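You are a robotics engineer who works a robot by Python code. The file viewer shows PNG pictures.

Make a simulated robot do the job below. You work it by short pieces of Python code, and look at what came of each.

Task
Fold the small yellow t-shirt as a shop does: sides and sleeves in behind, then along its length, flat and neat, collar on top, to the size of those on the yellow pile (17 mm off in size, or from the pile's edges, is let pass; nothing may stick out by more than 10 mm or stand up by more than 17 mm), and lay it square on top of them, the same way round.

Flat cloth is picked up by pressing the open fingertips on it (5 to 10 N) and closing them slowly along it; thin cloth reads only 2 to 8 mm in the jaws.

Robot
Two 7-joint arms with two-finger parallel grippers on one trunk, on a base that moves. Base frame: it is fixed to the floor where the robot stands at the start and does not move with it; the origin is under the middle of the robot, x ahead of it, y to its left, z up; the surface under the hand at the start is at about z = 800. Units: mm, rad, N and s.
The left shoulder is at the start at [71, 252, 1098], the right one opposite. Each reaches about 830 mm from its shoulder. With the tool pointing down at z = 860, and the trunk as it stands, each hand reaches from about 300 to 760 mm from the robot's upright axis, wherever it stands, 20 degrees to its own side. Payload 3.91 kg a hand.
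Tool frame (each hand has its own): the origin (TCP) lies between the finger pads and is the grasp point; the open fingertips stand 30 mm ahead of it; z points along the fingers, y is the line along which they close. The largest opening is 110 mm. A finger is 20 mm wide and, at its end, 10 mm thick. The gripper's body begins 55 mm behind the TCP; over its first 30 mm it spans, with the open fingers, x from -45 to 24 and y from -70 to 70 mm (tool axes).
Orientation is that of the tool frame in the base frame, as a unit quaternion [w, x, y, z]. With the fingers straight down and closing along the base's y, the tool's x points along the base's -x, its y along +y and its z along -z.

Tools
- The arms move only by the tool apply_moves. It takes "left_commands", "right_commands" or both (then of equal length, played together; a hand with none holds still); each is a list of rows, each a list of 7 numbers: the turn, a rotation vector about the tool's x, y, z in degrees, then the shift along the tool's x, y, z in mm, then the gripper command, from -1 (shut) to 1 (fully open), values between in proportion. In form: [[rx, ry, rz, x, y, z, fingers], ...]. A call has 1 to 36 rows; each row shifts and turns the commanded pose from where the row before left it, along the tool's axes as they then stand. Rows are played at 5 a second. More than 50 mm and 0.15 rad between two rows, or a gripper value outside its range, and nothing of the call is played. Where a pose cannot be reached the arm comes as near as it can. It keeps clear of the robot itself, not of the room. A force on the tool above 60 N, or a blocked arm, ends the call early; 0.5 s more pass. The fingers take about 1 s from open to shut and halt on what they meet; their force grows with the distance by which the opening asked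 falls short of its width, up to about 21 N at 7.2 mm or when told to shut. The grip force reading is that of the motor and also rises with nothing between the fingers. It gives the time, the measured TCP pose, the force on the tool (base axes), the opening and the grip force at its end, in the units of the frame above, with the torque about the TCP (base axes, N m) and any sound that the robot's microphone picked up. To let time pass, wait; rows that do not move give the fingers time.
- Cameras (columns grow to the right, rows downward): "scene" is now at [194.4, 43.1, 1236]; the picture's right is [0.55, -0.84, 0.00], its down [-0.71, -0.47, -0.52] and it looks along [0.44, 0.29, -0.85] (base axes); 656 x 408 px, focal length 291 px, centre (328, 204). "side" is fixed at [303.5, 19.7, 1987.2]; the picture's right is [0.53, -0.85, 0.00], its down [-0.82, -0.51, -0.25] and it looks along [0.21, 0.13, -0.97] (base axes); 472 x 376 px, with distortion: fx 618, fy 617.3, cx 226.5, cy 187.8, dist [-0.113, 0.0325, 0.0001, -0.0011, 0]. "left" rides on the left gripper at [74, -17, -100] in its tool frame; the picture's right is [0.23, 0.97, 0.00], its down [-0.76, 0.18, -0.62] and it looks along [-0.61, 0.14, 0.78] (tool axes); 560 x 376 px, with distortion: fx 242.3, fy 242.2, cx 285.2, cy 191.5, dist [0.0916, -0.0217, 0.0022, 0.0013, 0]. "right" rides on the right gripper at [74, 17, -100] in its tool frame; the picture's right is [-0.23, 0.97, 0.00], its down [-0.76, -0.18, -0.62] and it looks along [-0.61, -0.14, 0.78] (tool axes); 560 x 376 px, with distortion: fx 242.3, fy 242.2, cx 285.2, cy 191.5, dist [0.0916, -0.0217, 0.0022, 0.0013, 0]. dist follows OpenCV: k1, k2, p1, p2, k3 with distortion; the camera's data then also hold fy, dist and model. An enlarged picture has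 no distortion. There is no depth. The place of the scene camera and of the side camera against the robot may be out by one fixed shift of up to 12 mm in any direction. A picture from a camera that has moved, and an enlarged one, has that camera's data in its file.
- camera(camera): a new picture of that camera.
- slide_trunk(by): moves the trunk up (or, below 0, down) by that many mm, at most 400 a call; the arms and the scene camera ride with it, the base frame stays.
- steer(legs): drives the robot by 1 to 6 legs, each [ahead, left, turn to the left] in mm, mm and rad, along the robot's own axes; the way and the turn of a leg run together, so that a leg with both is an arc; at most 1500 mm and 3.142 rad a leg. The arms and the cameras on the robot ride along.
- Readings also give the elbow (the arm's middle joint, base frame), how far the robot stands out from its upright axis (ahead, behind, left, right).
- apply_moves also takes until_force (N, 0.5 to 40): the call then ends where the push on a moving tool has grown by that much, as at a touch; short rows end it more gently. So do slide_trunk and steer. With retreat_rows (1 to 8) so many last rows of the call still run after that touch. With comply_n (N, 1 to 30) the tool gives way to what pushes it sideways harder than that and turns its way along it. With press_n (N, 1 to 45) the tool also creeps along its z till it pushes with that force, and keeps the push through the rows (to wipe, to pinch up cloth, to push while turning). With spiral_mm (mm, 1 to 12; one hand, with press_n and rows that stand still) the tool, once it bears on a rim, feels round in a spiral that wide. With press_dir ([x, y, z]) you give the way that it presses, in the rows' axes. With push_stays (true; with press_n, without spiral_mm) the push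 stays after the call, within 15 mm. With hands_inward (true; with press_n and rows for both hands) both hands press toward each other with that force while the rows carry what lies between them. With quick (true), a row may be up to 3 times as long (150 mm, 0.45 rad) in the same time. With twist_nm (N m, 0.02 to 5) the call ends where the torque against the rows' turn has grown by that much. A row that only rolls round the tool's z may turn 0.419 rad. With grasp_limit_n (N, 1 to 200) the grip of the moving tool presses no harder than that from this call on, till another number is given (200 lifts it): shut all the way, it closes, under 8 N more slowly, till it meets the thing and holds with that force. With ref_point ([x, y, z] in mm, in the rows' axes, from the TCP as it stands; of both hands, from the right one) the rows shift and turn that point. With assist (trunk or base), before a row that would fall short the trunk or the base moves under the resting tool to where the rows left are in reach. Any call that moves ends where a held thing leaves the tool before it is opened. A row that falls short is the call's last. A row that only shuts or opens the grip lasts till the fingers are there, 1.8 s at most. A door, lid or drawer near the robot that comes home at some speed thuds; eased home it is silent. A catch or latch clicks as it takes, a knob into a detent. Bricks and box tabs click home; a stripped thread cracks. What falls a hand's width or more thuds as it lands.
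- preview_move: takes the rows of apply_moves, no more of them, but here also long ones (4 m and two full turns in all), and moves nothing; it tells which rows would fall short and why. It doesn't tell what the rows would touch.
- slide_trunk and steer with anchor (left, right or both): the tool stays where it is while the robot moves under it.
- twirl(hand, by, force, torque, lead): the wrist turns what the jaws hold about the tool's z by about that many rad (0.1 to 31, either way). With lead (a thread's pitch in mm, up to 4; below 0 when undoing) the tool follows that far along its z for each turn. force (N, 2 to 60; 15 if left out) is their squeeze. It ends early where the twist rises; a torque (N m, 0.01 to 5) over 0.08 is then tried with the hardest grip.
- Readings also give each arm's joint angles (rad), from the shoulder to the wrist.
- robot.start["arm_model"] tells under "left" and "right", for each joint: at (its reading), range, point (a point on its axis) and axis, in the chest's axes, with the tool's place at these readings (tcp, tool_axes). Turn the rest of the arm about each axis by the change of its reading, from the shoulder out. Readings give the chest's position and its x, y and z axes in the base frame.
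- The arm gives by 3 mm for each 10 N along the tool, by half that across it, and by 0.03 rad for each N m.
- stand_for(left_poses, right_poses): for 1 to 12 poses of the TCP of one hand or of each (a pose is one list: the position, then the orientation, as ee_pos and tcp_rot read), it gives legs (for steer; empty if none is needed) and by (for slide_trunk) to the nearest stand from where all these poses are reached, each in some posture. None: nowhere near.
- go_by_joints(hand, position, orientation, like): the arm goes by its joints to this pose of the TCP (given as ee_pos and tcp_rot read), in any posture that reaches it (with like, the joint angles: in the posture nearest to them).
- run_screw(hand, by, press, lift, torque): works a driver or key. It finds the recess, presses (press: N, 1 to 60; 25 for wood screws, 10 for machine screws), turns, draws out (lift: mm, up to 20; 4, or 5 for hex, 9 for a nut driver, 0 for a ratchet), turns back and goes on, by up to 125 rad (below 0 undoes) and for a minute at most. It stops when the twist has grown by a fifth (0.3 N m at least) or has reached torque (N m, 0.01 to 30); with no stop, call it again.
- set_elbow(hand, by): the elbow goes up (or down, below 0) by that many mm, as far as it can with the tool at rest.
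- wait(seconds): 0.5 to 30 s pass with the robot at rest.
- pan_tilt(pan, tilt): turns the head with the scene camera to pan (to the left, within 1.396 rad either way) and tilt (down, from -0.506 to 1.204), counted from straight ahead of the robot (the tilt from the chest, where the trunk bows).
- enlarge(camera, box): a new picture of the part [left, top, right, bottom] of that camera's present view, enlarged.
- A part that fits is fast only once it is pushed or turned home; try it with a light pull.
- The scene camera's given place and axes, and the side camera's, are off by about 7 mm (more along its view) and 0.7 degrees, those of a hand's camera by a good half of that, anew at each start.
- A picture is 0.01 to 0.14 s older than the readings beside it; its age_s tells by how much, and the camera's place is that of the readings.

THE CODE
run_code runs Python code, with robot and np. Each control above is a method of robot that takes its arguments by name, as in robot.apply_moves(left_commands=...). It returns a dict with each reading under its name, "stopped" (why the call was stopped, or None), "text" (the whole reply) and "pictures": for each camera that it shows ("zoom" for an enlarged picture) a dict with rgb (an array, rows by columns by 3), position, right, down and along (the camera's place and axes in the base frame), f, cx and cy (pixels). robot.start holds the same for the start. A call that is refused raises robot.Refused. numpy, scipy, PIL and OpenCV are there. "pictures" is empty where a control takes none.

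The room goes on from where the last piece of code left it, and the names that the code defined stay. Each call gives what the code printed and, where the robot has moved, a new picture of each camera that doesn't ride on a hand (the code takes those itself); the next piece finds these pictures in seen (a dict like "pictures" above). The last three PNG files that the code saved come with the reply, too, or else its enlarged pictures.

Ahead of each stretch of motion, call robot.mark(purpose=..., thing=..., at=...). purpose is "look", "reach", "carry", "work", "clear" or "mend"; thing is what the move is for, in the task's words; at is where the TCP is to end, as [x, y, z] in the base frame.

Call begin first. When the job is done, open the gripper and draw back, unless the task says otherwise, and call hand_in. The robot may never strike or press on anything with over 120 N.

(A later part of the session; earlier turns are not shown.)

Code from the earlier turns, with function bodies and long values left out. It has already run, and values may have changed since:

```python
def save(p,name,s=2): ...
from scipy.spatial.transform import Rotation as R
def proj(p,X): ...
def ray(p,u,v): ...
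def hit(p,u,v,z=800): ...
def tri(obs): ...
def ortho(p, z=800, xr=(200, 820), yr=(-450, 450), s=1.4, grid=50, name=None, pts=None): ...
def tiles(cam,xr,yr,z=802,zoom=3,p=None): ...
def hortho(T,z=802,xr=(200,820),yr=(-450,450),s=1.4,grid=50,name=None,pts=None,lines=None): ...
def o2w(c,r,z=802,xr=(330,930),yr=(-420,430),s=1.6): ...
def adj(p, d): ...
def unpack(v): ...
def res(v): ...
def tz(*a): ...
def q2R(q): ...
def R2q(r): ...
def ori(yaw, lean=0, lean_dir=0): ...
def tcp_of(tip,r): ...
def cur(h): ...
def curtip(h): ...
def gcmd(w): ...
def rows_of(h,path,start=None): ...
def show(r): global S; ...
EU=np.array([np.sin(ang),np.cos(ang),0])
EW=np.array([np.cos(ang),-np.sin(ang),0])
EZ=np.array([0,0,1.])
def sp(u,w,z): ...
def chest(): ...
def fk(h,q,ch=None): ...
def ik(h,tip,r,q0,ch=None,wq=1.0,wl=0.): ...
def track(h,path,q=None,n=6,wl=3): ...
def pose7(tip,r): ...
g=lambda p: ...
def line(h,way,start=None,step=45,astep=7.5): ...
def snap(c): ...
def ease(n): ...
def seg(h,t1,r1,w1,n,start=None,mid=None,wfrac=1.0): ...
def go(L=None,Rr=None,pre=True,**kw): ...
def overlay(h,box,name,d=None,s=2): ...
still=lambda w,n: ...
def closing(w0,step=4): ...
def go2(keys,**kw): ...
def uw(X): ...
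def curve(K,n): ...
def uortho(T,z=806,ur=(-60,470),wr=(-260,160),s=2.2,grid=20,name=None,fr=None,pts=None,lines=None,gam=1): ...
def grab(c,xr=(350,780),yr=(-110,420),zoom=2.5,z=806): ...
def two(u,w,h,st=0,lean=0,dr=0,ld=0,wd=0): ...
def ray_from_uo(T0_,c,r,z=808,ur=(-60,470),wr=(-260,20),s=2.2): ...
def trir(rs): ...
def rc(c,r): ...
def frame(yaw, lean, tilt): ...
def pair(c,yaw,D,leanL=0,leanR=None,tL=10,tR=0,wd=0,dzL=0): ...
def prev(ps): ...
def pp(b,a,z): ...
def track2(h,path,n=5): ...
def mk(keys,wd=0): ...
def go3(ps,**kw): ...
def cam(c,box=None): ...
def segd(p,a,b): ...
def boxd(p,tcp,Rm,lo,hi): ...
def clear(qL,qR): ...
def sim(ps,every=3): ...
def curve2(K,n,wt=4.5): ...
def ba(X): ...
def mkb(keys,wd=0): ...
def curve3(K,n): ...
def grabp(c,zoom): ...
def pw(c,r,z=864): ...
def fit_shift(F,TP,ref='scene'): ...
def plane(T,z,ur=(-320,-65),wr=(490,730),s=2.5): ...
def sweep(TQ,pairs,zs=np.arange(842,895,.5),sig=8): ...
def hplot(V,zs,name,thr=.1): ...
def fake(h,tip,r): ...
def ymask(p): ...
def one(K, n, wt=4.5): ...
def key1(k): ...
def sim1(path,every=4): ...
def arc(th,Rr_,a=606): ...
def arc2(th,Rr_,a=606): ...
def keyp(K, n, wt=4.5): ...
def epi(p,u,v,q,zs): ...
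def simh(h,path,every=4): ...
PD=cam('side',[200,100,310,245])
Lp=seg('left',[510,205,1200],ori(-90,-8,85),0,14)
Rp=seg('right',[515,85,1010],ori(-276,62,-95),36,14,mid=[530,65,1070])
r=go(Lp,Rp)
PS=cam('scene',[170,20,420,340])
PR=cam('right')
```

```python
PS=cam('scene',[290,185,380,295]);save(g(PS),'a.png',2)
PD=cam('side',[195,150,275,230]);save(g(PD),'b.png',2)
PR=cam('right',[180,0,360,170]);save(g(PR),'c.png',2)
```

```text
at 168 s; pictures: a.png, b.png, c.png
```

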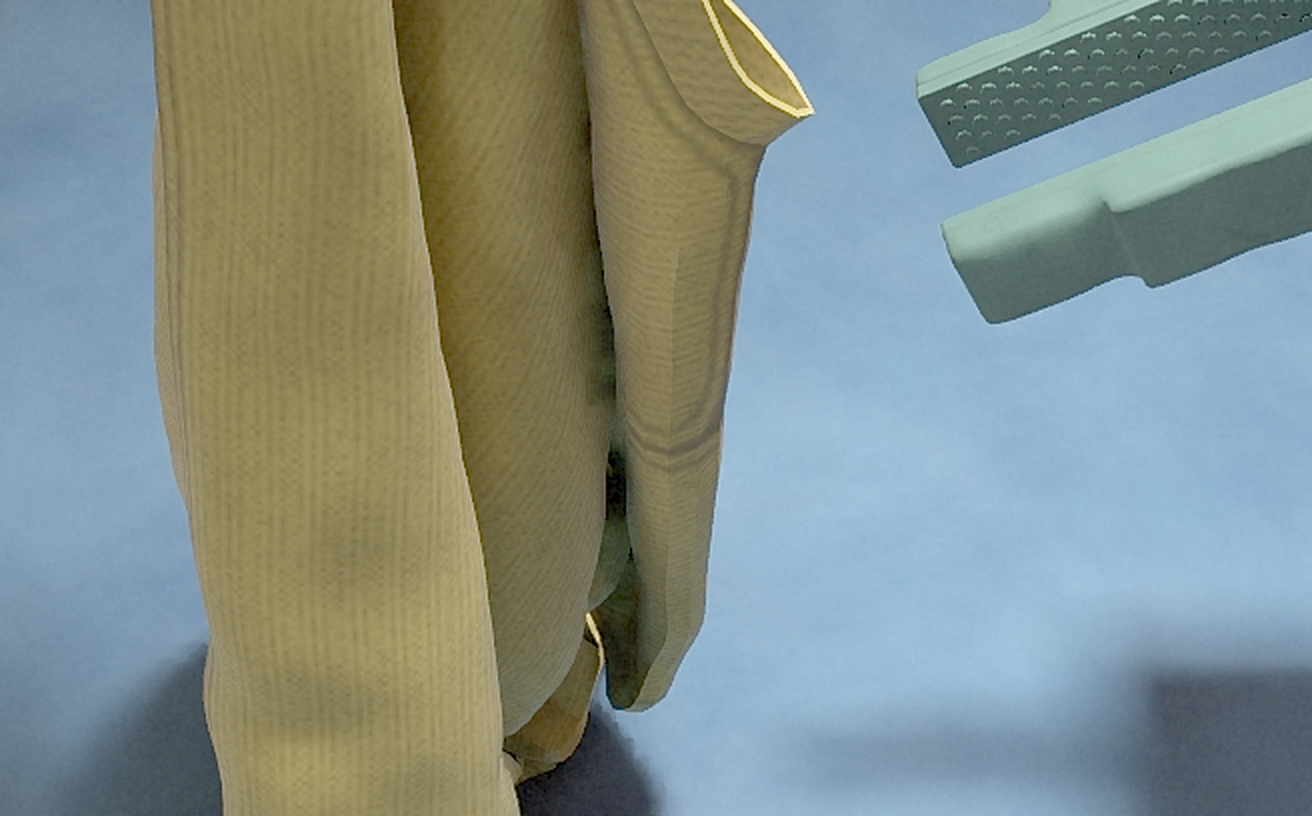

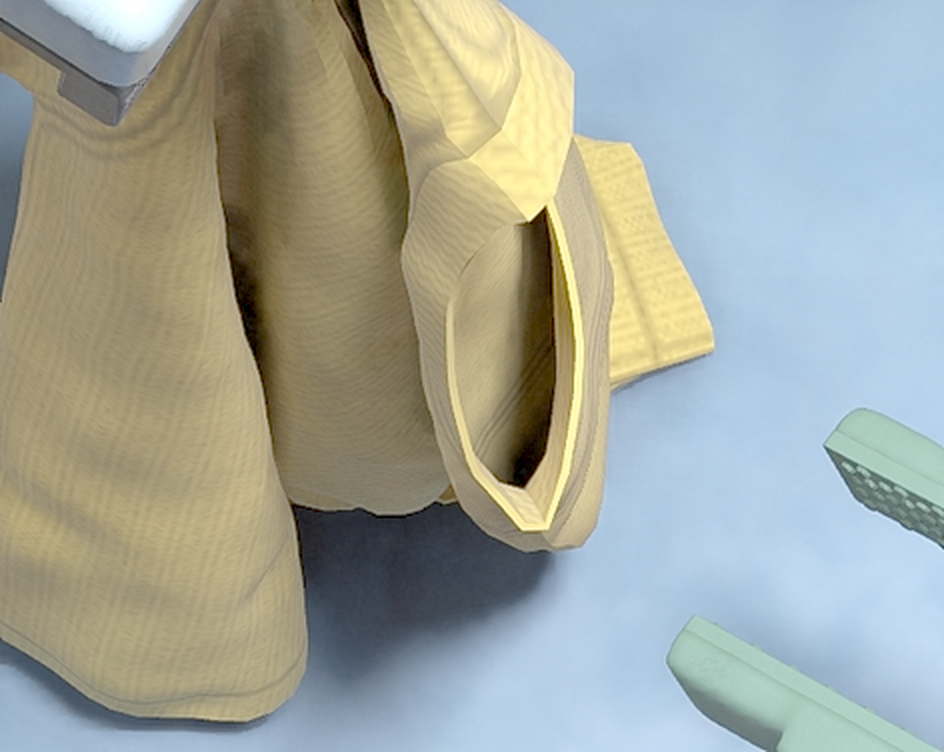

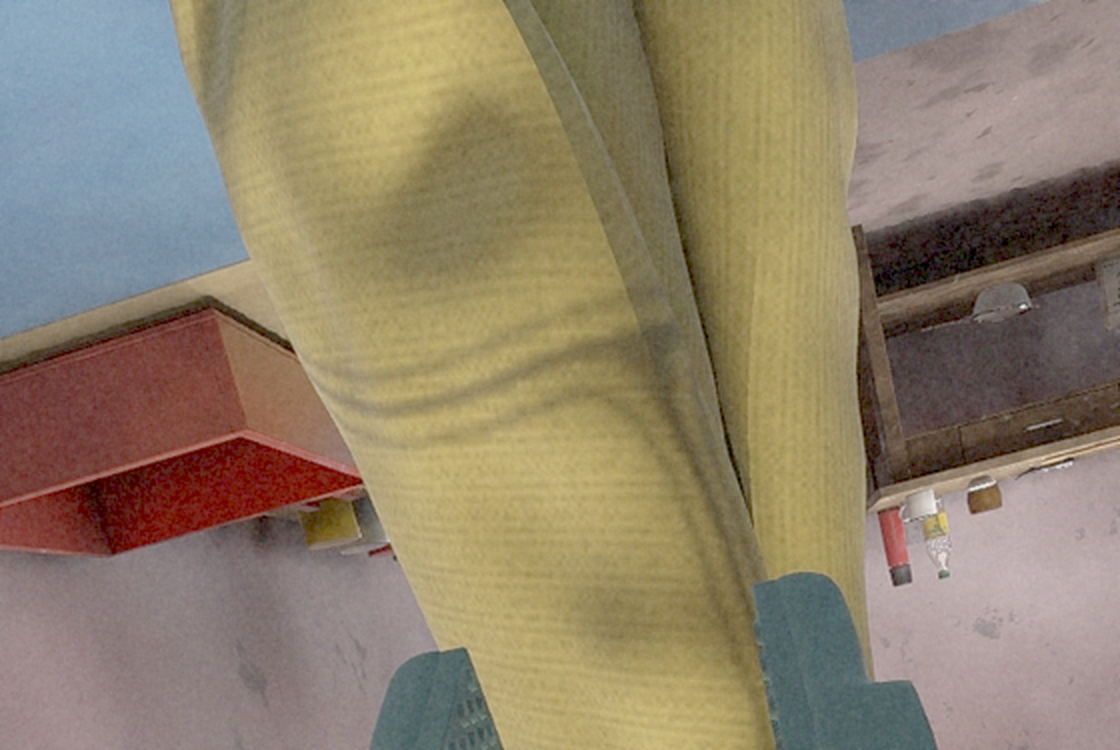

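```python
print('shoulder seam pt',tri([(PS,715/2,425/2),(PR,630/2,345/2)]))
print('back side',tri([(PS,668/2,450/2),(PR,675/2,325/2)]))
print('collar tip',tri([(PS,812/2,112/2),(PD,543/2,530/2)]))
for uv in ((500,385),(390,412),(320,390),(710,380),(750,380)):
    d=ray(PR,uv[0]/2,uv[1]/2);print(uv,[(PR['position']+d*(y-PR['position'][1])/d[1]).round(0) for y in (135,145,160,175)])
for uv in ((580,547),(608,450),(610,300),(520,548),(445,480),(430,510),(300,510)): print(uv,[hit(PD,uv[0]/2,uv[1]/2,z).round(0) for z in (880,950,1000)])
for uv in ((622,420),(605,450),(722,420)): print(uv,[hit(PS,uv[0]/2,uv[1]/2,z).round(0) for z in (930,945,960)])
```

```text
shoulder seam pt (array([510.189, 130.875, 955.468]), [1.9171438573542254, 1.9171438573544053])
back side (array([504.524, 140.82 , 952.924]), [0.40643155413823767, 0.4064315541381746])
collar tip (array([ 486.713,  119.573, 1051.281]), [0.329364763810842, 0.32936476381081503])
(500, 385) [array([536., 135., 956.]), array([538., 145., 953.]), array([542., 160., 950.]), array([546., 175., 946.])]
(390, 412) [array([556., 135., 955.]), array([560., 145., 953.]), array([566., 160., 949.]), array([571., 175., 945.])]
(320, 390) [array([568., 135., 948.]), array([572., 145., 945.]), array([579., 160., 941.]), array([585., 175., 937.])]
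(710, 380) [array([500., 135., 965.]), array([501., 145., 962.]), array([503., 160., 959.]), array([504., 175., 956.])]
(750, 380) [array([494., 135., 966.]), array([494., 145., 964.]), array([495., 160., 961.]), array([496., 175., 958.])]
(580, 547) [array([522., 129., 880.]), array([508., 122., 950.]), array([ 498.,  117., 1000.])]
(608, 450) [array([541., 134., 880.]), array([526., 127., 950.]), array([ 515.,  122., 1000.])]
(610, 300) [array([568., 150., 880.]), array([551., 142., 950.]), array([ 539.,  136., 1000.])]
(520, 548) [array([515., 138., 880.]), array([502., 131., 950.]), array([ 492.,  126., 1000.])]
(445, 480) [array([519., 158., 880.]), array([505., 150., 950.]), array([ 495.,  144., 1000.])]
(430, 510) [array([513., 157., 880.]), array([499., 149., 950.]), array([ 489.,  143., 1000.])]
(300, 510) [array([499., 179., 880.]), array([486., 169., 950.]), array([ 477.,  163., 1000.])]
(622, 420) [array([535., 147., 930.]), array([521., 149., 945.]), array([506., 150., 960.])]
(605, 450) [array([526., 152., 930.]), array([512., 153., 945.]), array([499., 154., 960.])]
(722, 420) [array([533., 126., 930.]), array([519., 128., 945.]), array([505., 130., 960.])]
at 168 s; pictures: none, as the robot has not moved
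```

```python
rG=ori(-313,66,-133);zG=rG.apply([0,0,1]);G=np.array([523.5,144.5,936.])
t=curtip('right')
path=seg('right',G-22*zG,rG,33,10,mid=G-75*zG+[5,0,5])
simh('right',path+[(G,rG,33)])
robot.mark(purpose='mend',thing='small yellow t-shirt: take its other shoulder',at=[float(x) for x in tcp_of(G,rG)])
r=go(None,path)
PS=cam('scene',[290,185,380,295]);save(g(PS),'a.png',1.5)
PR=cam('right',[180,40,400,240]);save(g(PR),'c.png',2)
```

```text
3 [499.  96. 983.] 339 346 90 el [ 254. -330. 1156.] err 0.0 [ 2.44  0.97 -2.05  2.06 -0.78  0.28  2.37]
7 [503. 120. 953.] 348 356 148 el [ 286. -274. 1222.] err 0.0 [ 2.67  0.72 -2.45  2.23 -0.34 -0.38  2.18]
10 [524. 144. 936.] 348 358 170 el [ 315. -254. 1189.] err 0.0 [ 2.5   0.65 -2.3   2.18 -0.11 -0.54  1.97]
t 170.0 stopped None
left tip [ 509.9  205.2 1200. ] F [-0.1, 0.0, -0.3] w 3.0 gf 3.0 q [2.754, -0.068, -1.689, 0.773, 2.059, -2.021, -0.709] elbow [313.0, 382.1, 1296.9]
right tip [509.2 130.  945.1] F [-1.3, 0.2, -1.1] w 32.7 gf 0.1 q [2.697, 0.579, -2.515, 2.25, -0.325, -0.571, 2.311] elbow [303.9, -237.1, 1239.9]
at 170 s; pictures: scene, side, a.png, c.png
```

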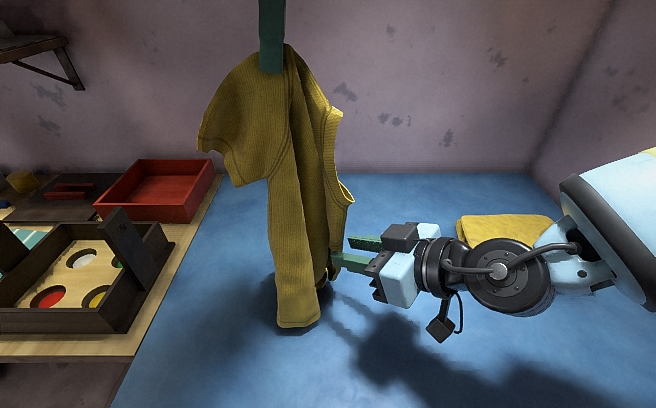

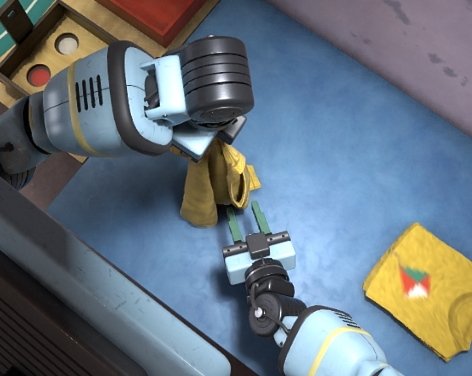

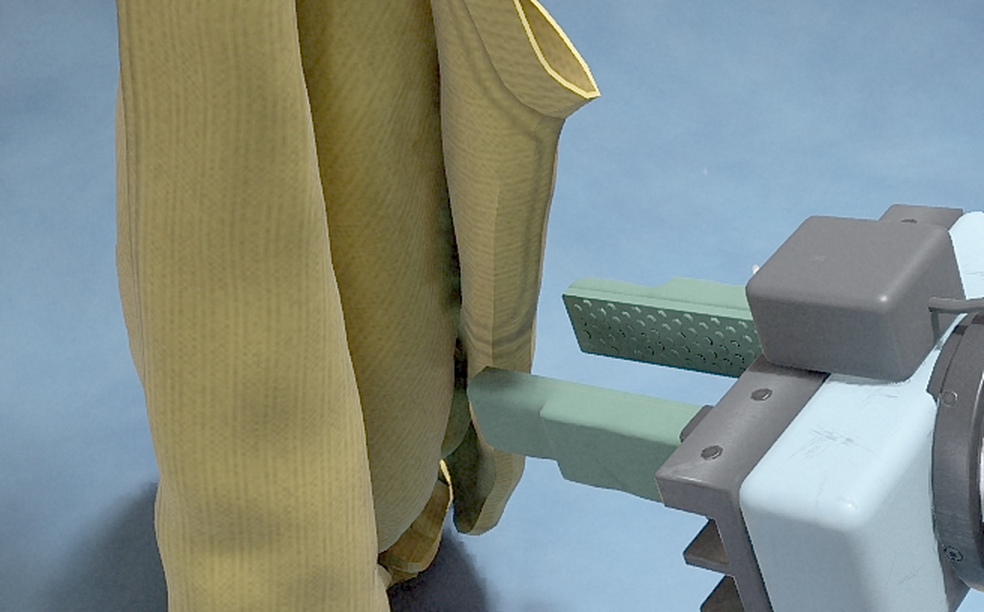

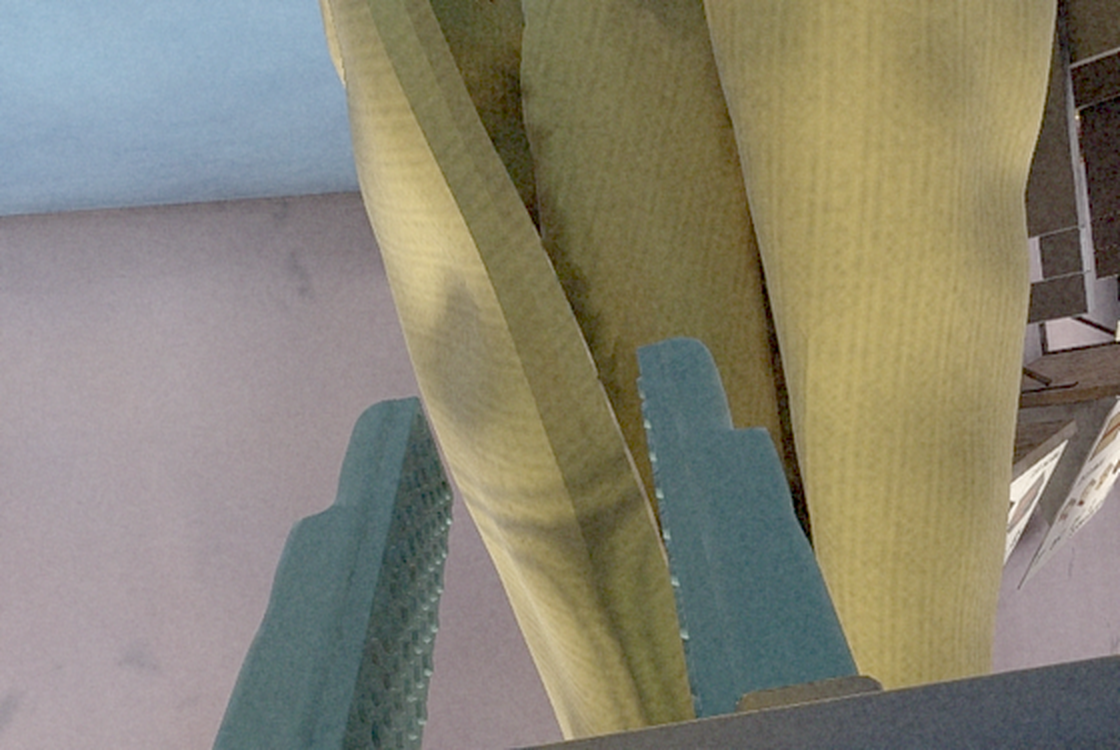

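```python
G2=G+3*zG
path=seg('right',G2,rG,33,3)+[(G2,rG,20)]+[(G2,rG,0)]*3
r=go(None,path)
PS=cam('scene',[290,185,380,295]);save(g(PS),'a.png',1.5)
PR=cam('right',[180,40,400,240]);save(g(PR),'c.png',1.6)
```

```text
t 172.7 stopped None
left tip [ 510.  205. 1200.] F [-0.1, 0.0, -0.6] w 3.0 gf 3.1 q [2.77, -0.072, -1.73, 0.771, 2.096, -2.005, -0.717] elbow [310.9, 381.1, 1299.9]
right tip [525.7 146.8 934.8] F [-1.6, 0.0, -0.8] w 3.2 gf 17.8 q [2.58, 0.578, -2.407, 2.175, -0.25, -0.559, 2.19] elbow [319.0, -233.7, 1213.1]
at 173 s; pictures: scene, side, a.png, c.png
```

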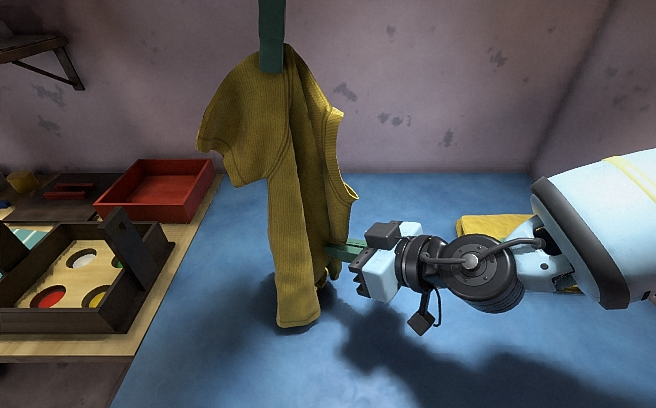

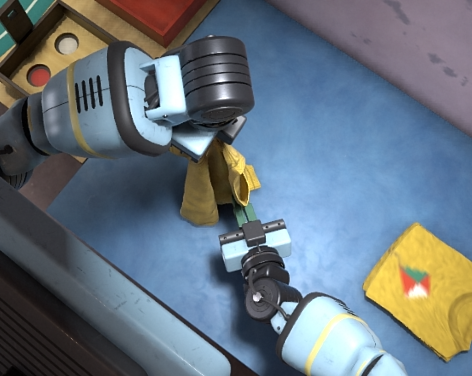

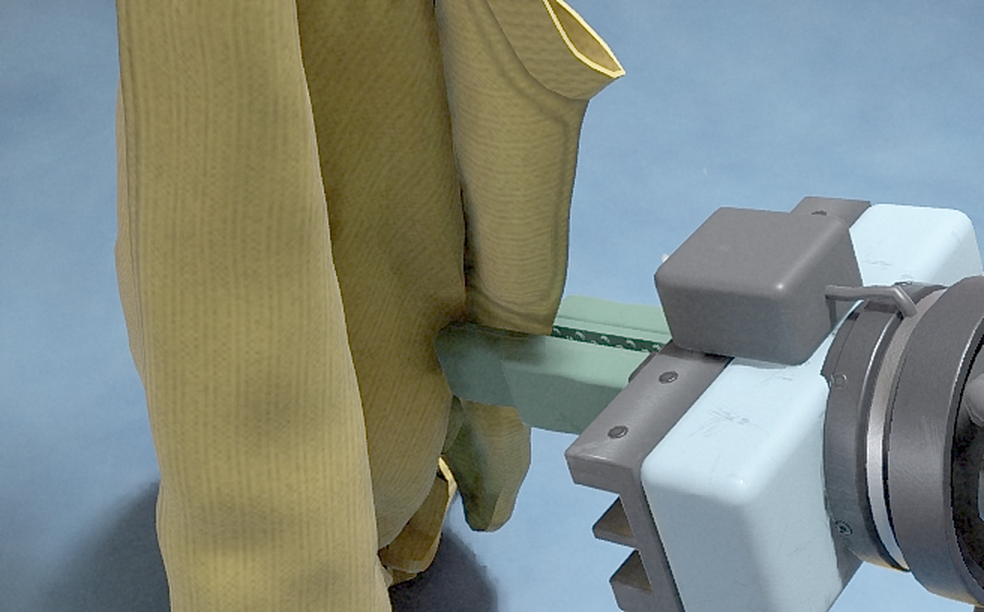

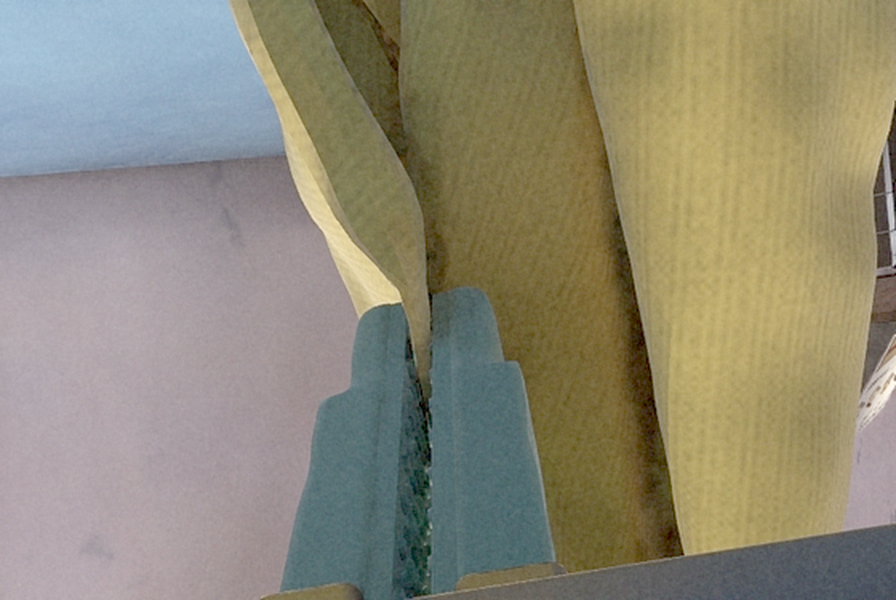

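```python
def UW(U,W,z): return U*EU+W*EW+z*EZ
def uw(X): X=np.asarray(X);return np.array([X@EU,X@EW,X[2]]).round(1)
def pose(tip,r): q=r.as_quat();return [*map(float,tcp_of(np.asarray(tip,float),r)),float(q[3]),*map(float,q[:3])]
for W in (690,710,730,750,780):
    o=robot.stand_for(left_poses=[pose(UW(255,W,805),ori(-95))],right_poses=[pose(UW(125,W,805),ori(-275))])
    print(W,o['text'])
o=robot.stand_for(left_poses=[pose(UW(270,755,805),ori(-5))],right_poses=[pose(UW(-30,680,805),ori(-5))]);print('A far',o['text'])
o=robot.stand_for(left_poses=[pose(UW(350,376,815),ori(-5,25,85))],right_poses=[pose(UW(350,676,815),ori(-185,25,85))]);print('A drape end',o['text'])
```

```text
690 legs: [[225.0, 0.0, 0.0]]
by: 0.0
710 legs: [[225.0, -75.0, 0.0]]
by: 0.0
730 legs: [[225.0, -75.0, 0.0]]
by: 0.0
750 legs: [[225.0, -75.0, 0.0]]
by: 0.0
780 legs: [[225.0, -75.0, 0.0]]
by: 0.0
A far legs: [[225.0, -150.0, 0.0]]
by: 0.0
A drape end legs: [[225.0, 225.0, 0.0]]
by: 0.0
at 173 s; pictures: scene, side
```

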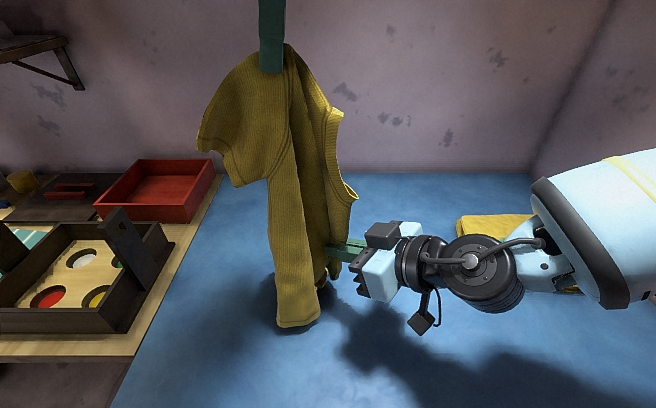

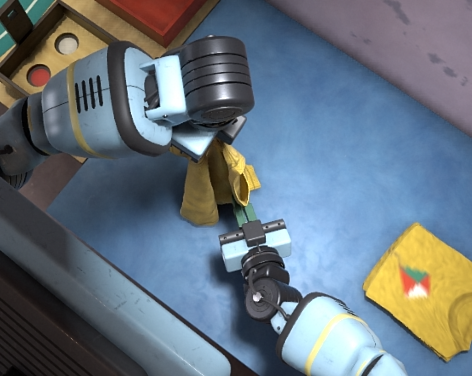

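```python
Lp=seg('left',[520,235,1200],ori(-70,0,85),0,20)
Rp=seg('right',[560,-40,1200],ori(-255,12,180),0,20,mid=[520,-20,1000])
print([round(np.linalg.norm(a[0]-b[0])) for a,b in zip(Lp,Rp)])
sim(list(zip(Lp,Rp)),4)
print(prev(list(zip(Lp,Rp))))
```

```text
[271, 269, 268, 266, 265, 264, 264, 263, 263, 263, 263, 264, 265, 266, 267, 269, 271, 273, 276, 278]
3 [ 512.  210. 1200.] [525. 100. 958.] camL,camR,wall,elbow 342 345 159 [ 278. -263. 1251.] err 0.0 0.0 qR [ 2.78  0.67 -2.49  2.16  0.08 -0.24  1.78]
7 [ 514.  216. 1200.] [ 528.   42. 1003.] camL,camR,wall,elbow 326 324 103 [ 245. -316. 1215.] err 0.0 0.0 qR [ 2.71  0.91 -2.14  2.03  1.81 -0.6  -0.22]
11 [ 516.  224. 1200.] [ 536.   -4. 1069.] camL,camR,wall,elbow 304 304 114 [ 257. -305. 1217.] err 0.0 0.0 qR [ 2.65  0.87 -1.82  1.78  1.95 -1.18 -0.6 ]
15 [ 518.  230. 1200.] [ 549.  -31. 1142.] camL,camR,wall,elbow 283 292 162 [ 284. -260. 1245.] err 0.0 0.0 qR [ 2.67  0.7  -1.65  1.48  1.93 -1.61 -0.87]
19 [ 520.  235. 1200.] [ 560.  -40. 1200.] camL,camR,wall,elbow 272 285 213 [ 296. -210. 1279.] err 0.0 0.0 qR [ 2.74  0.52 -1.66  1.2   1.88 -1.83 -1.12]
every row is in reach
at 173 s; pictures: scene, side
```

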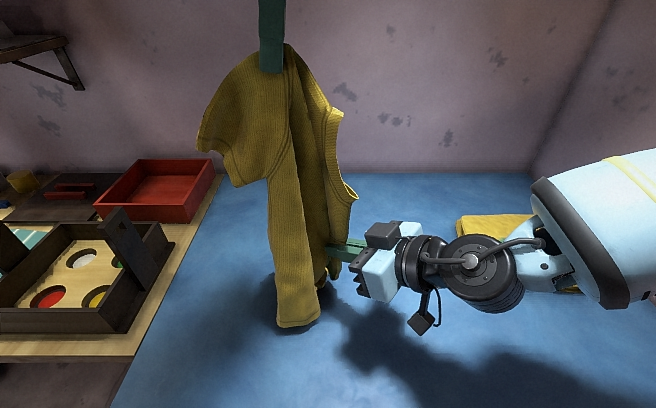

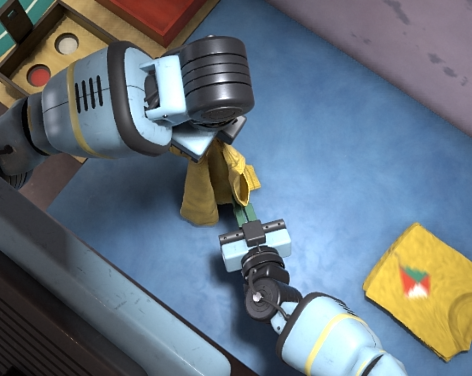

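```python
t=curtip('right')
Rp=keyp([(*t,-313,66,-133,0),(515,85,965,-290,62,-108,0),(520,20,1025,-275,50,-95,0),(540,-25,1115,-266,28,-95,0),(560,-40,1200,-260,8,-120,0)],22,wt=2.5)
Lp=seg('left',[520,238,1200],ori(-80,0,85),0,22)
print([round(np.linalg.norm(a[0]-b[0])) for a,b in zip(Lp,Rp)])
sim(list(zip(Lp,Rp)),3)
robot.mark(purpose='mend',thing='small yellow t-shirt: spread it by both shoulders',at=[float(x) for x in tcp_of(Rp[-1][0],Rp[-1][1])])
r=go(Lp,Rp)
PS=cam('scene');save(g(PS),'a.png',2)
```

```text
[271, 270, 269, 268, 267, 266, 266, 266, 266, 266, 266, 266, 267, 268, 269, 270, 271, 273, 275, 277, 279, 281]
2 [ 511.  208. 1200.] [518. 114. 949.] camL,camR,wall,elbow 357 365 123 [ 282. -298. 1180.] err 0.0 0.0 qR [ 2.52  0.82 -2.28  2.08 -0.32 -0.05  2.02]
5 [ 512.  212. 1200.] [515.  74. 972.] camL,camR,wall,elbow 363 367 98 [ 259. -322. 1171.] err 0.0 0.0 qR [ 2.51  0.93 -2.17  1.93 -0.4   0.42  1.99]
8 [ 514.  218. 1200.] [ 518.   33. 1009.] camL,camR,wall,elbow 361 361 95 [ 253. -324. 1181.] err 0.0 0.0 qR [ 2.55  0.94 -2.07  1.76 -0.5   0.82  2.04]
11 [ 516.  223. 1200.] [ 525.    1. 1054.] camL,camR,wall,elbow 351 349 103 [ 253. -316. 1200.] err 0.0 0.0 qR [ 2.62  0.91 -1.96  1.64 -0.66  1.1   2.12]
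14 [ 517.  229. 1200.] [ 537.  -22. 1104.] camL,camR,wall,elbow 336 334 132 [ 270. -288. 1227.] err 0.0 0.0 qR [ 2.66  0.8  -1.85  1.45 -0.8   1.4   2.15]
17 [ 519.  234. 1200.] [ 548.  -34. 1151.] camL,camR,wall,elbow 322 321 169 [ 285. -253. 1251.] err 0.0 0.0 qR [ 2.7   0.67 -1.76  1.28 -0.94  1.63  2.13]
20 [ 520.  237. 1200.] [ 558.  -39. 1190.] camL,camR,wall,elbow 310 312 211 [ 296. -212. 1276.] err 0.0 0.0 qR [ 2.74  0.53 -1.74  1.1  -1.04  1.81  2.04]
21 [ 520.  238. 1200.] [ 560.  -40. 1200.] camL,camR,wall,elbow 307 306 227 [ 299. -196. 1284.] err 0.0 0.0 qR [ 2.76  0.48 -1.76  1.02 -1.06  1.85  2.  ]
t 177.6 stopped None
left tip [ 520.2  237.7 1200.1] F [-0.4, -0.3, -0.1] w 3.2 gf 2.8 q [2.754, 0.091, -1.698, 0.894, 2.136, -1.927, -0.536] elbow [317.1, 435.0, 1298.1]
right tip [ 559.2  -39.9 1200.3] F [-0.7, 0.7, -1.0] w 3.0 gf 17.3 q [2.789, 0.475, -1.817, 1.026, -1.016, 1.831, 1.991] elbow [295.0, -195.9, 1288.9]
at 178 s; pictures: scene, side, a.png
```

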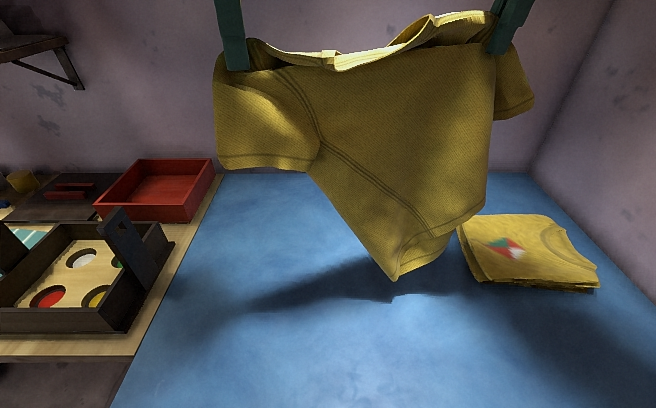

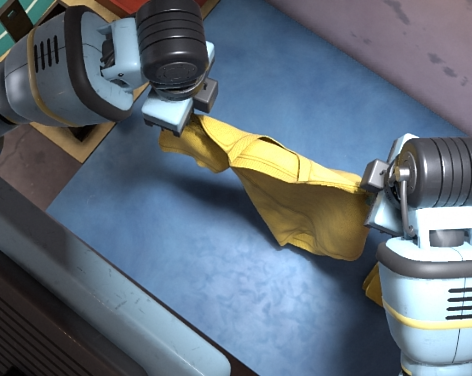

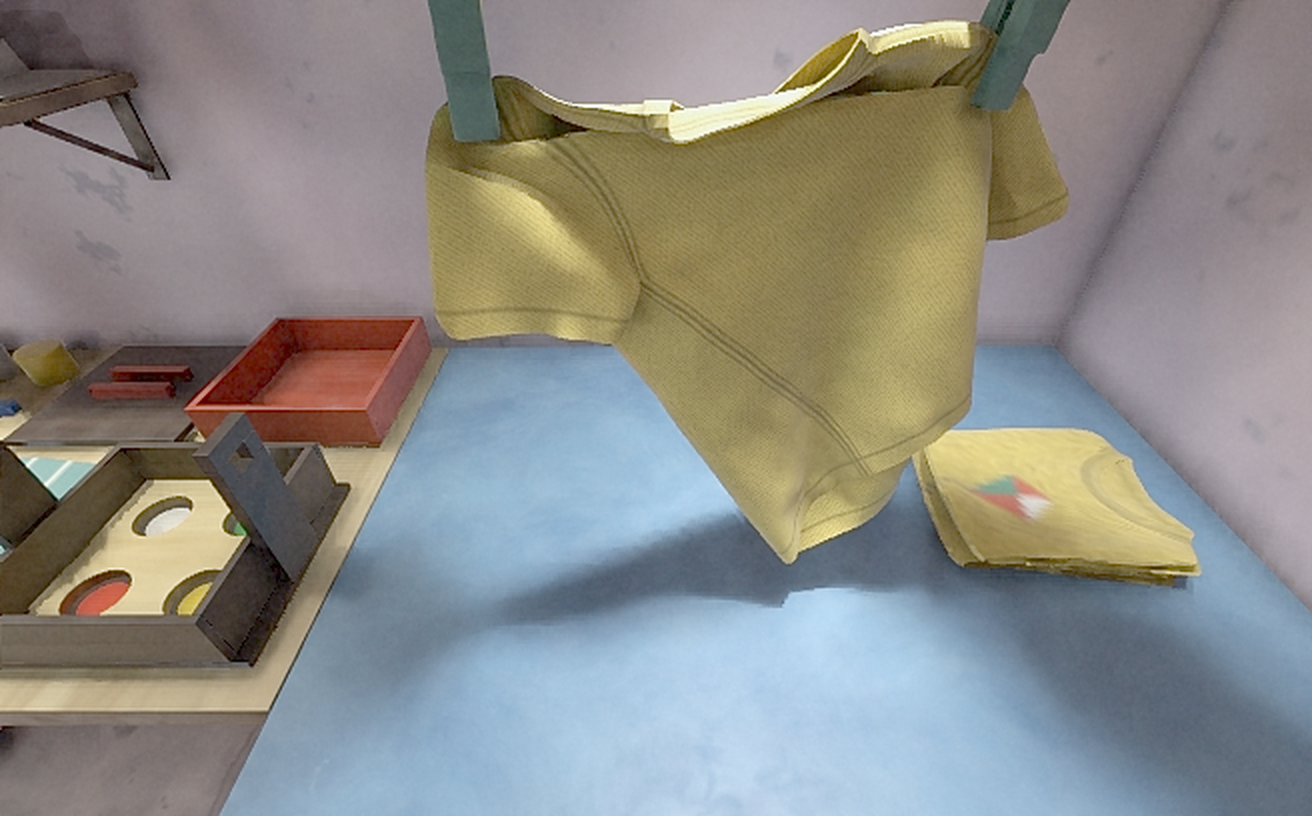

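```python
PS=cam('scene',[430,0,550,80]);save(g(PS),'a.png',2)
PR=cam('right');save(g(PR),'b.png',2)
PL=cam('left');save(g(PL),'c.png',1.6)
```

```text
at 179 s; pictures: a.png, b.png, c.png
```

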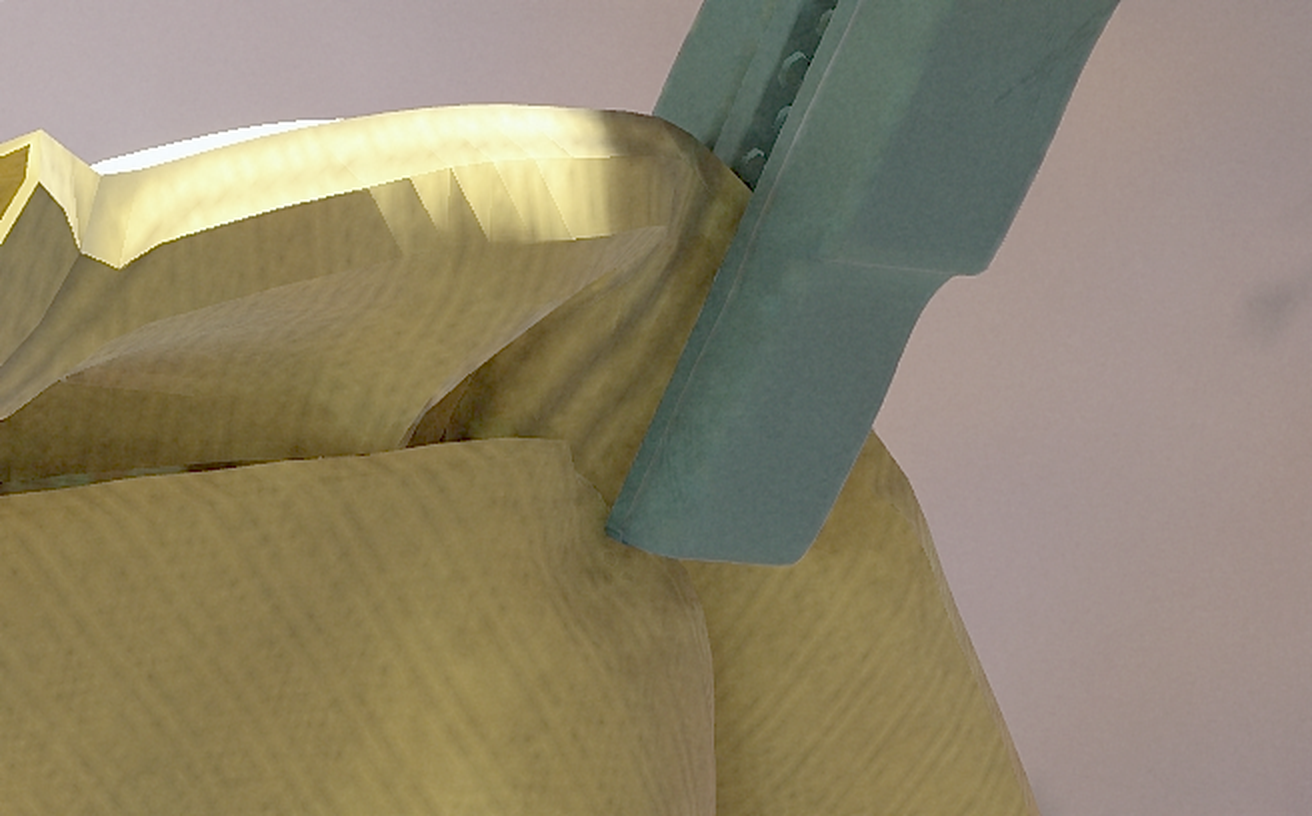

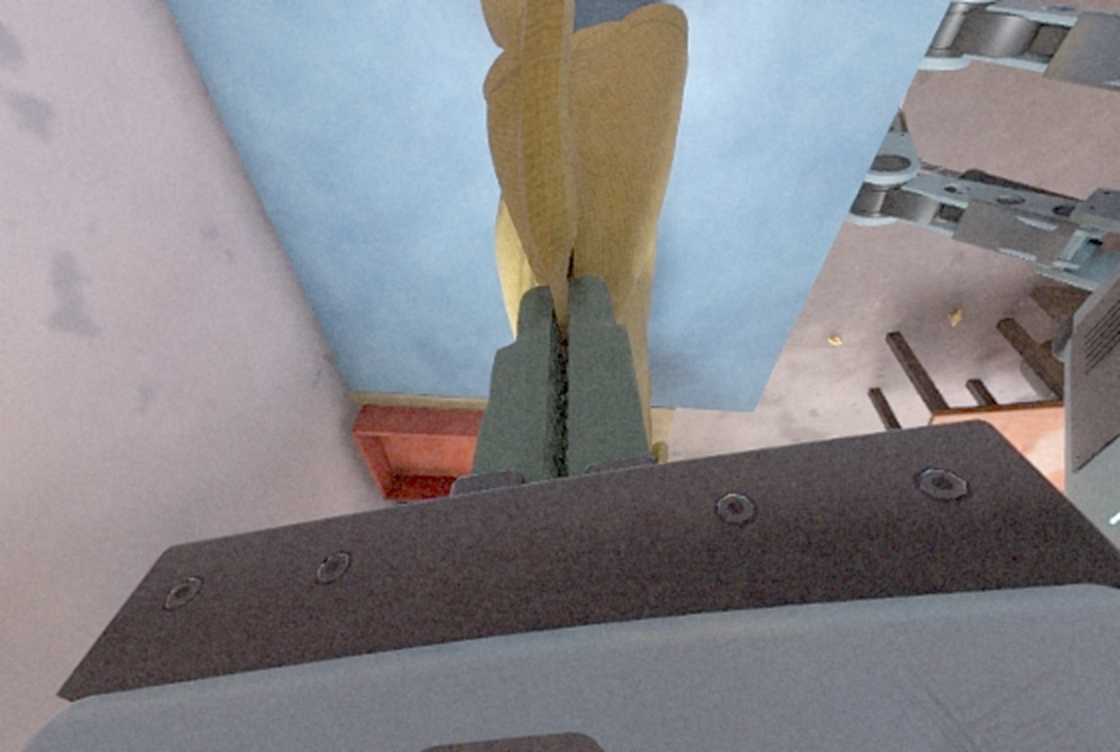

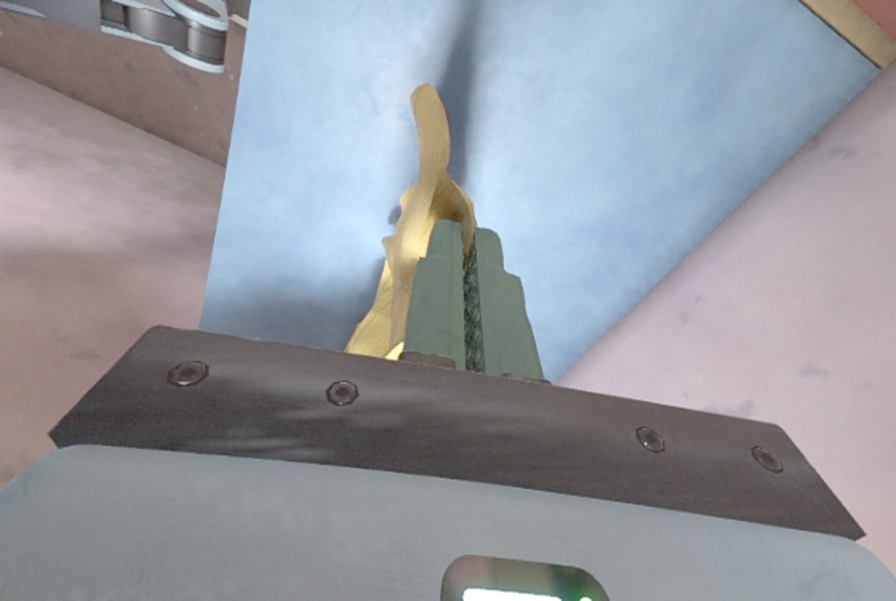

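```python
tl,tr=curtip('left'),curtip('right');e=(tl-tr)/np.linalg.norm(tl-tr)
Lp=seg('left',tl+11*e,cur('left')[1],0,6);Rp=seg('right',tr-11*e,cur('right')[1],0,6)
robot.mark(purpose='mend',thing='small yellow t-shirt: pull the nipped bit of the back free',at=[float(x) for x in tcp_of(Rp[-1][0],Rp[-1][1])])
r=go([(tl,cur('left')[1],0)]+Lp,[(tr,cur('right')[1],0)]+Rp,grasp_limit_n=200,until_force=6)
print(np.linalg.norm(curtip('left')-curtip('right')))
```

```text
t 180.7 stopped None
left tip [ 519.3  248.  1200.5] F [0.2, -1.4, -0.5] w 3.2 gf 2.5 q [2.756, 0.124, -1.693, 0.929, 2.131, -1.927, -0.532] elbow [315.9, 445.9, 1299.2]
right tip [ 560.5  -49.7 1200. ] F [-0.4, 1.0, -0.8] w 3.0 gf 18.6 q [2.787, 0.489, -1.819, 1.021, -1.023, 1.836, 1.974] elbow [294.0, -200.1, 1286.9]
300.54766447186086
at 181 s; pictures: scene, side
```

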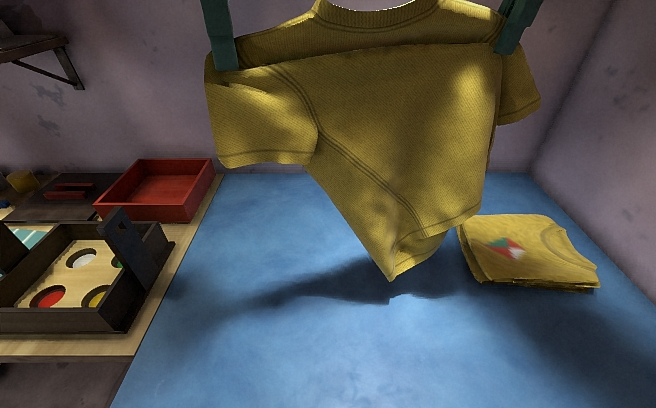

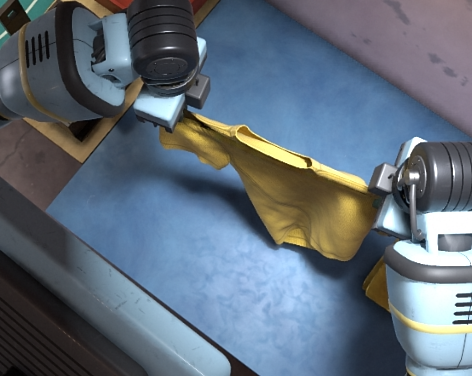

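```python
tl,tr=curtip('left'),curtip('right');e=(tl-tr)/np.linalg.norm(tl-tr)
Lp=seg('left',tl+10*e,cur('left')[1],0,6);Rp=seg('right',tr-10*e,R.from_rotvec([np.radians(-10),0,0])*cur('right')[1],0,6)
r=go(Lp,Rp,until_force=3)
print(np.linalg.norm(curtip('left')-curtip('right')))
PS=cam('scene',[440,0,570,80]);save(g(PS),'a.png',1.5)
PS=cam('scene',[160,0,290,90]);save(g(PS),'b.png',1.5)
```

```text
t 183.5 stopped None
left tip [ 517.6  257.7 1200. ] F [0.3, -3.2, 0.0] w 3.2 gf 2.4 q [2.756, 0.157, -1.688, 0.967, 2.129, -1.925, -0.525] elbow [316.1, 457.0, 1299.0]
right tip [ 561.9  -59.9 1199.8] F [-0.6, 2.9, -0.2] w 3.0 gf 17.7 q [2.812, 0.428, -1.873, 1.005, -1.115, 1.895, 1.941] elbow [295.1, -181.8, 1296.1]
320.7031759266675
at 184 s; pictures: scene, side, a.png, b.png
```

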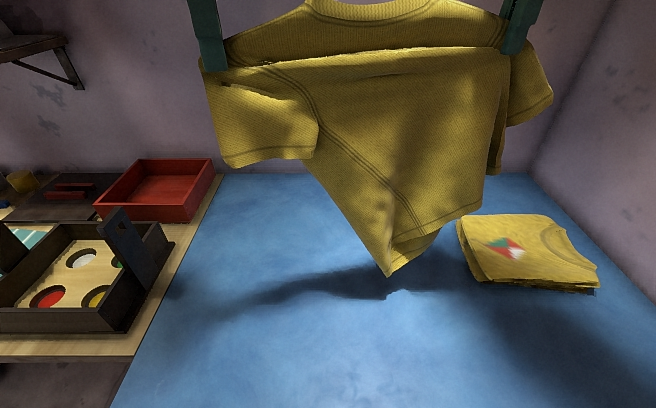

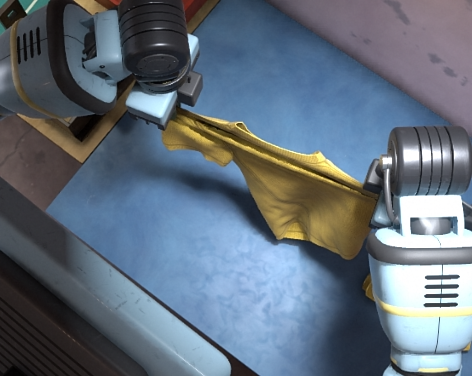

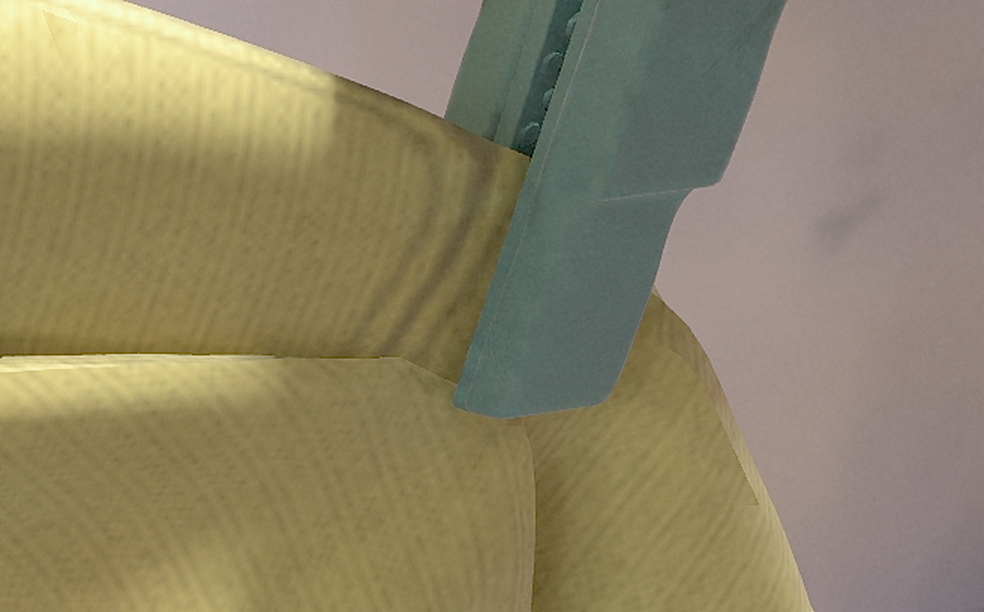

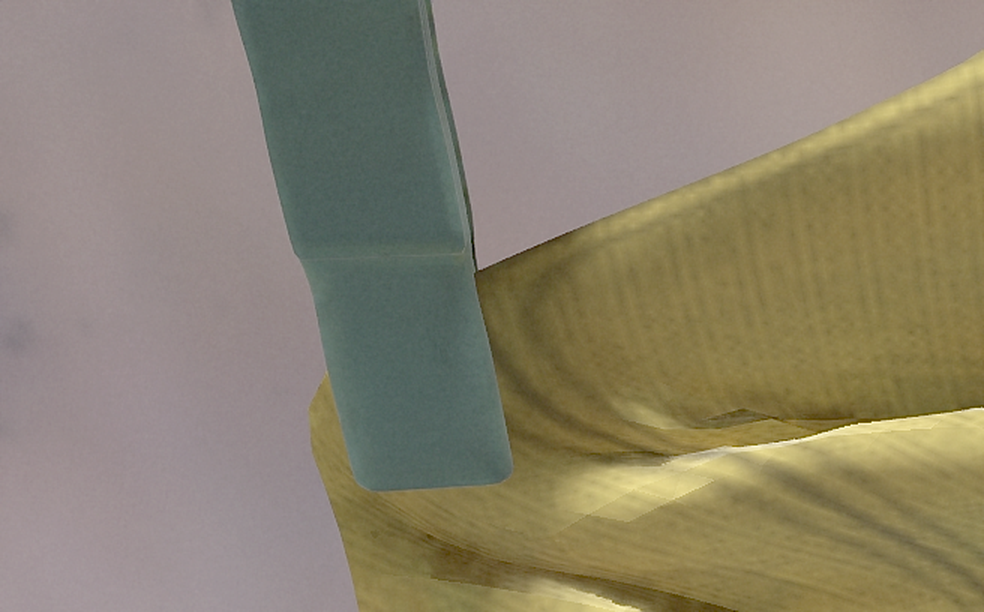

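```python
t=curtip('right')
Rp=seg('right',[556,-30,1170],ori(-262,14,-105),0,4)
Rp=Rp[:-1]+keyp([(556,-30,1170,-262,14,-105,0),(545,-20,1105,-267,31,-95,0),(535,22,1020,-277,51,-97,0),(540,80,960,-292,62,-111,0),(553,121,934,-305,66,-125,0)],18,wt=2.5)
Lp=seg('left',[510,205,1200],ori(-90,-8,85),0,9);Lp+= [Lp[-1]]*(len(Rp)-9)
print([round(np.linalg.norm(a[0]-b[0])) for a,b in zip(Lp,Rp)])
sim(list(zip(Lp,Rp)),4)
robot.mark(purpose='mend',thing='small yellow t-shirt: free the nipped bit of the back',at=[float(x) for x in tcp_of(Rp[-1][0],Rp[-1][1])])
r=go(Lp,Rp)
PS=cam('scene',[290,185,390,305]);save(g(PS),'a.png',1.5)
PR=cam('right',[180,40,400,240]);save(g(PR),'c.png',1.6)
```

```text
[311, 297, 282, 270, 264, 258, 254, 251, 249, 251, 253, 256, 259, 262, 265, 268, 271, 275, 277, 280, 282]
3 [ 514.  235. 1200.] [ 554.  -29. 1159.] camL,camR,wall,elbow 310 311 184 [ 294. -239. 1254.] err 0.0 0.0 qR [ 2.69  0.62 -1.72  1.22 -0.98  1.69  2.12]
7 [ 511.  209. 1200.] [ 544.  -19. 1100.] camL,camR,wall,elbow 313 309 132 [ 283. -290. 1196.] err 0.0 0.0 qR [ 2.51  0.81 -1.63  1.43 -0.91  1.46  2.21]
11 [ 510.  205. 1200.] [ 535.   14. 1031.] camL,camR,wall,elbow 342 338 96 [ 266. -324. 1137.] err 0.0 0.0 qR [ 2.28  0.96 -1.6   1.65 -0.83  1.09  2.25]
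15 [ 510.  205. 1200.] [538.  64. 974.] camL,camR,wall,elbow 361 360 89 [ 261. -331. 1103.] err 0.0 0.0 qR [ 2.14  0.99 -1.66  1.84 -0.9   0.62  2.37]
19 [ 510.  205. 1200.] [549. 112. 939.] camL,camR,wall,elbow 364 369 141 [ 296. -282. 1183.] err 0.0 0.0 qR [ 2.51  0.76 -2.32  1.99 -0.84 -0.12  2.57]
20 [ 510.  205. 1200.] [553. 121. 934.] camL,camR,wall,elbow 364 370 160 [ 306. -264. 1195.] err 0.0 0.0 qR [ 2.55  0.68 -2.39  2.01 -0.67 -0.25  2.46]
t 188.7 stopped None
left tip [ 509.6  205.3 1199.8] F [0.2, -0.1, -0.3] w 3.2 gf 2.2 q [2.768, -0.075, -1.721, 0.77, 2.084, -2.016, -0.712] elbow [310.9, 379.9, 1298.0]
right tip [552.9 119.8 933.6] F [-1.6, 0.6, -0.9] w 3.0 gf 20.6 q [2.58, 0.658, -2.438, 2.012, -0.789, -0.269, 2.604] elbow [307.0, -257.9, 1204.0]
at 189 s; pictures: scene, side, a.png, c.png
```

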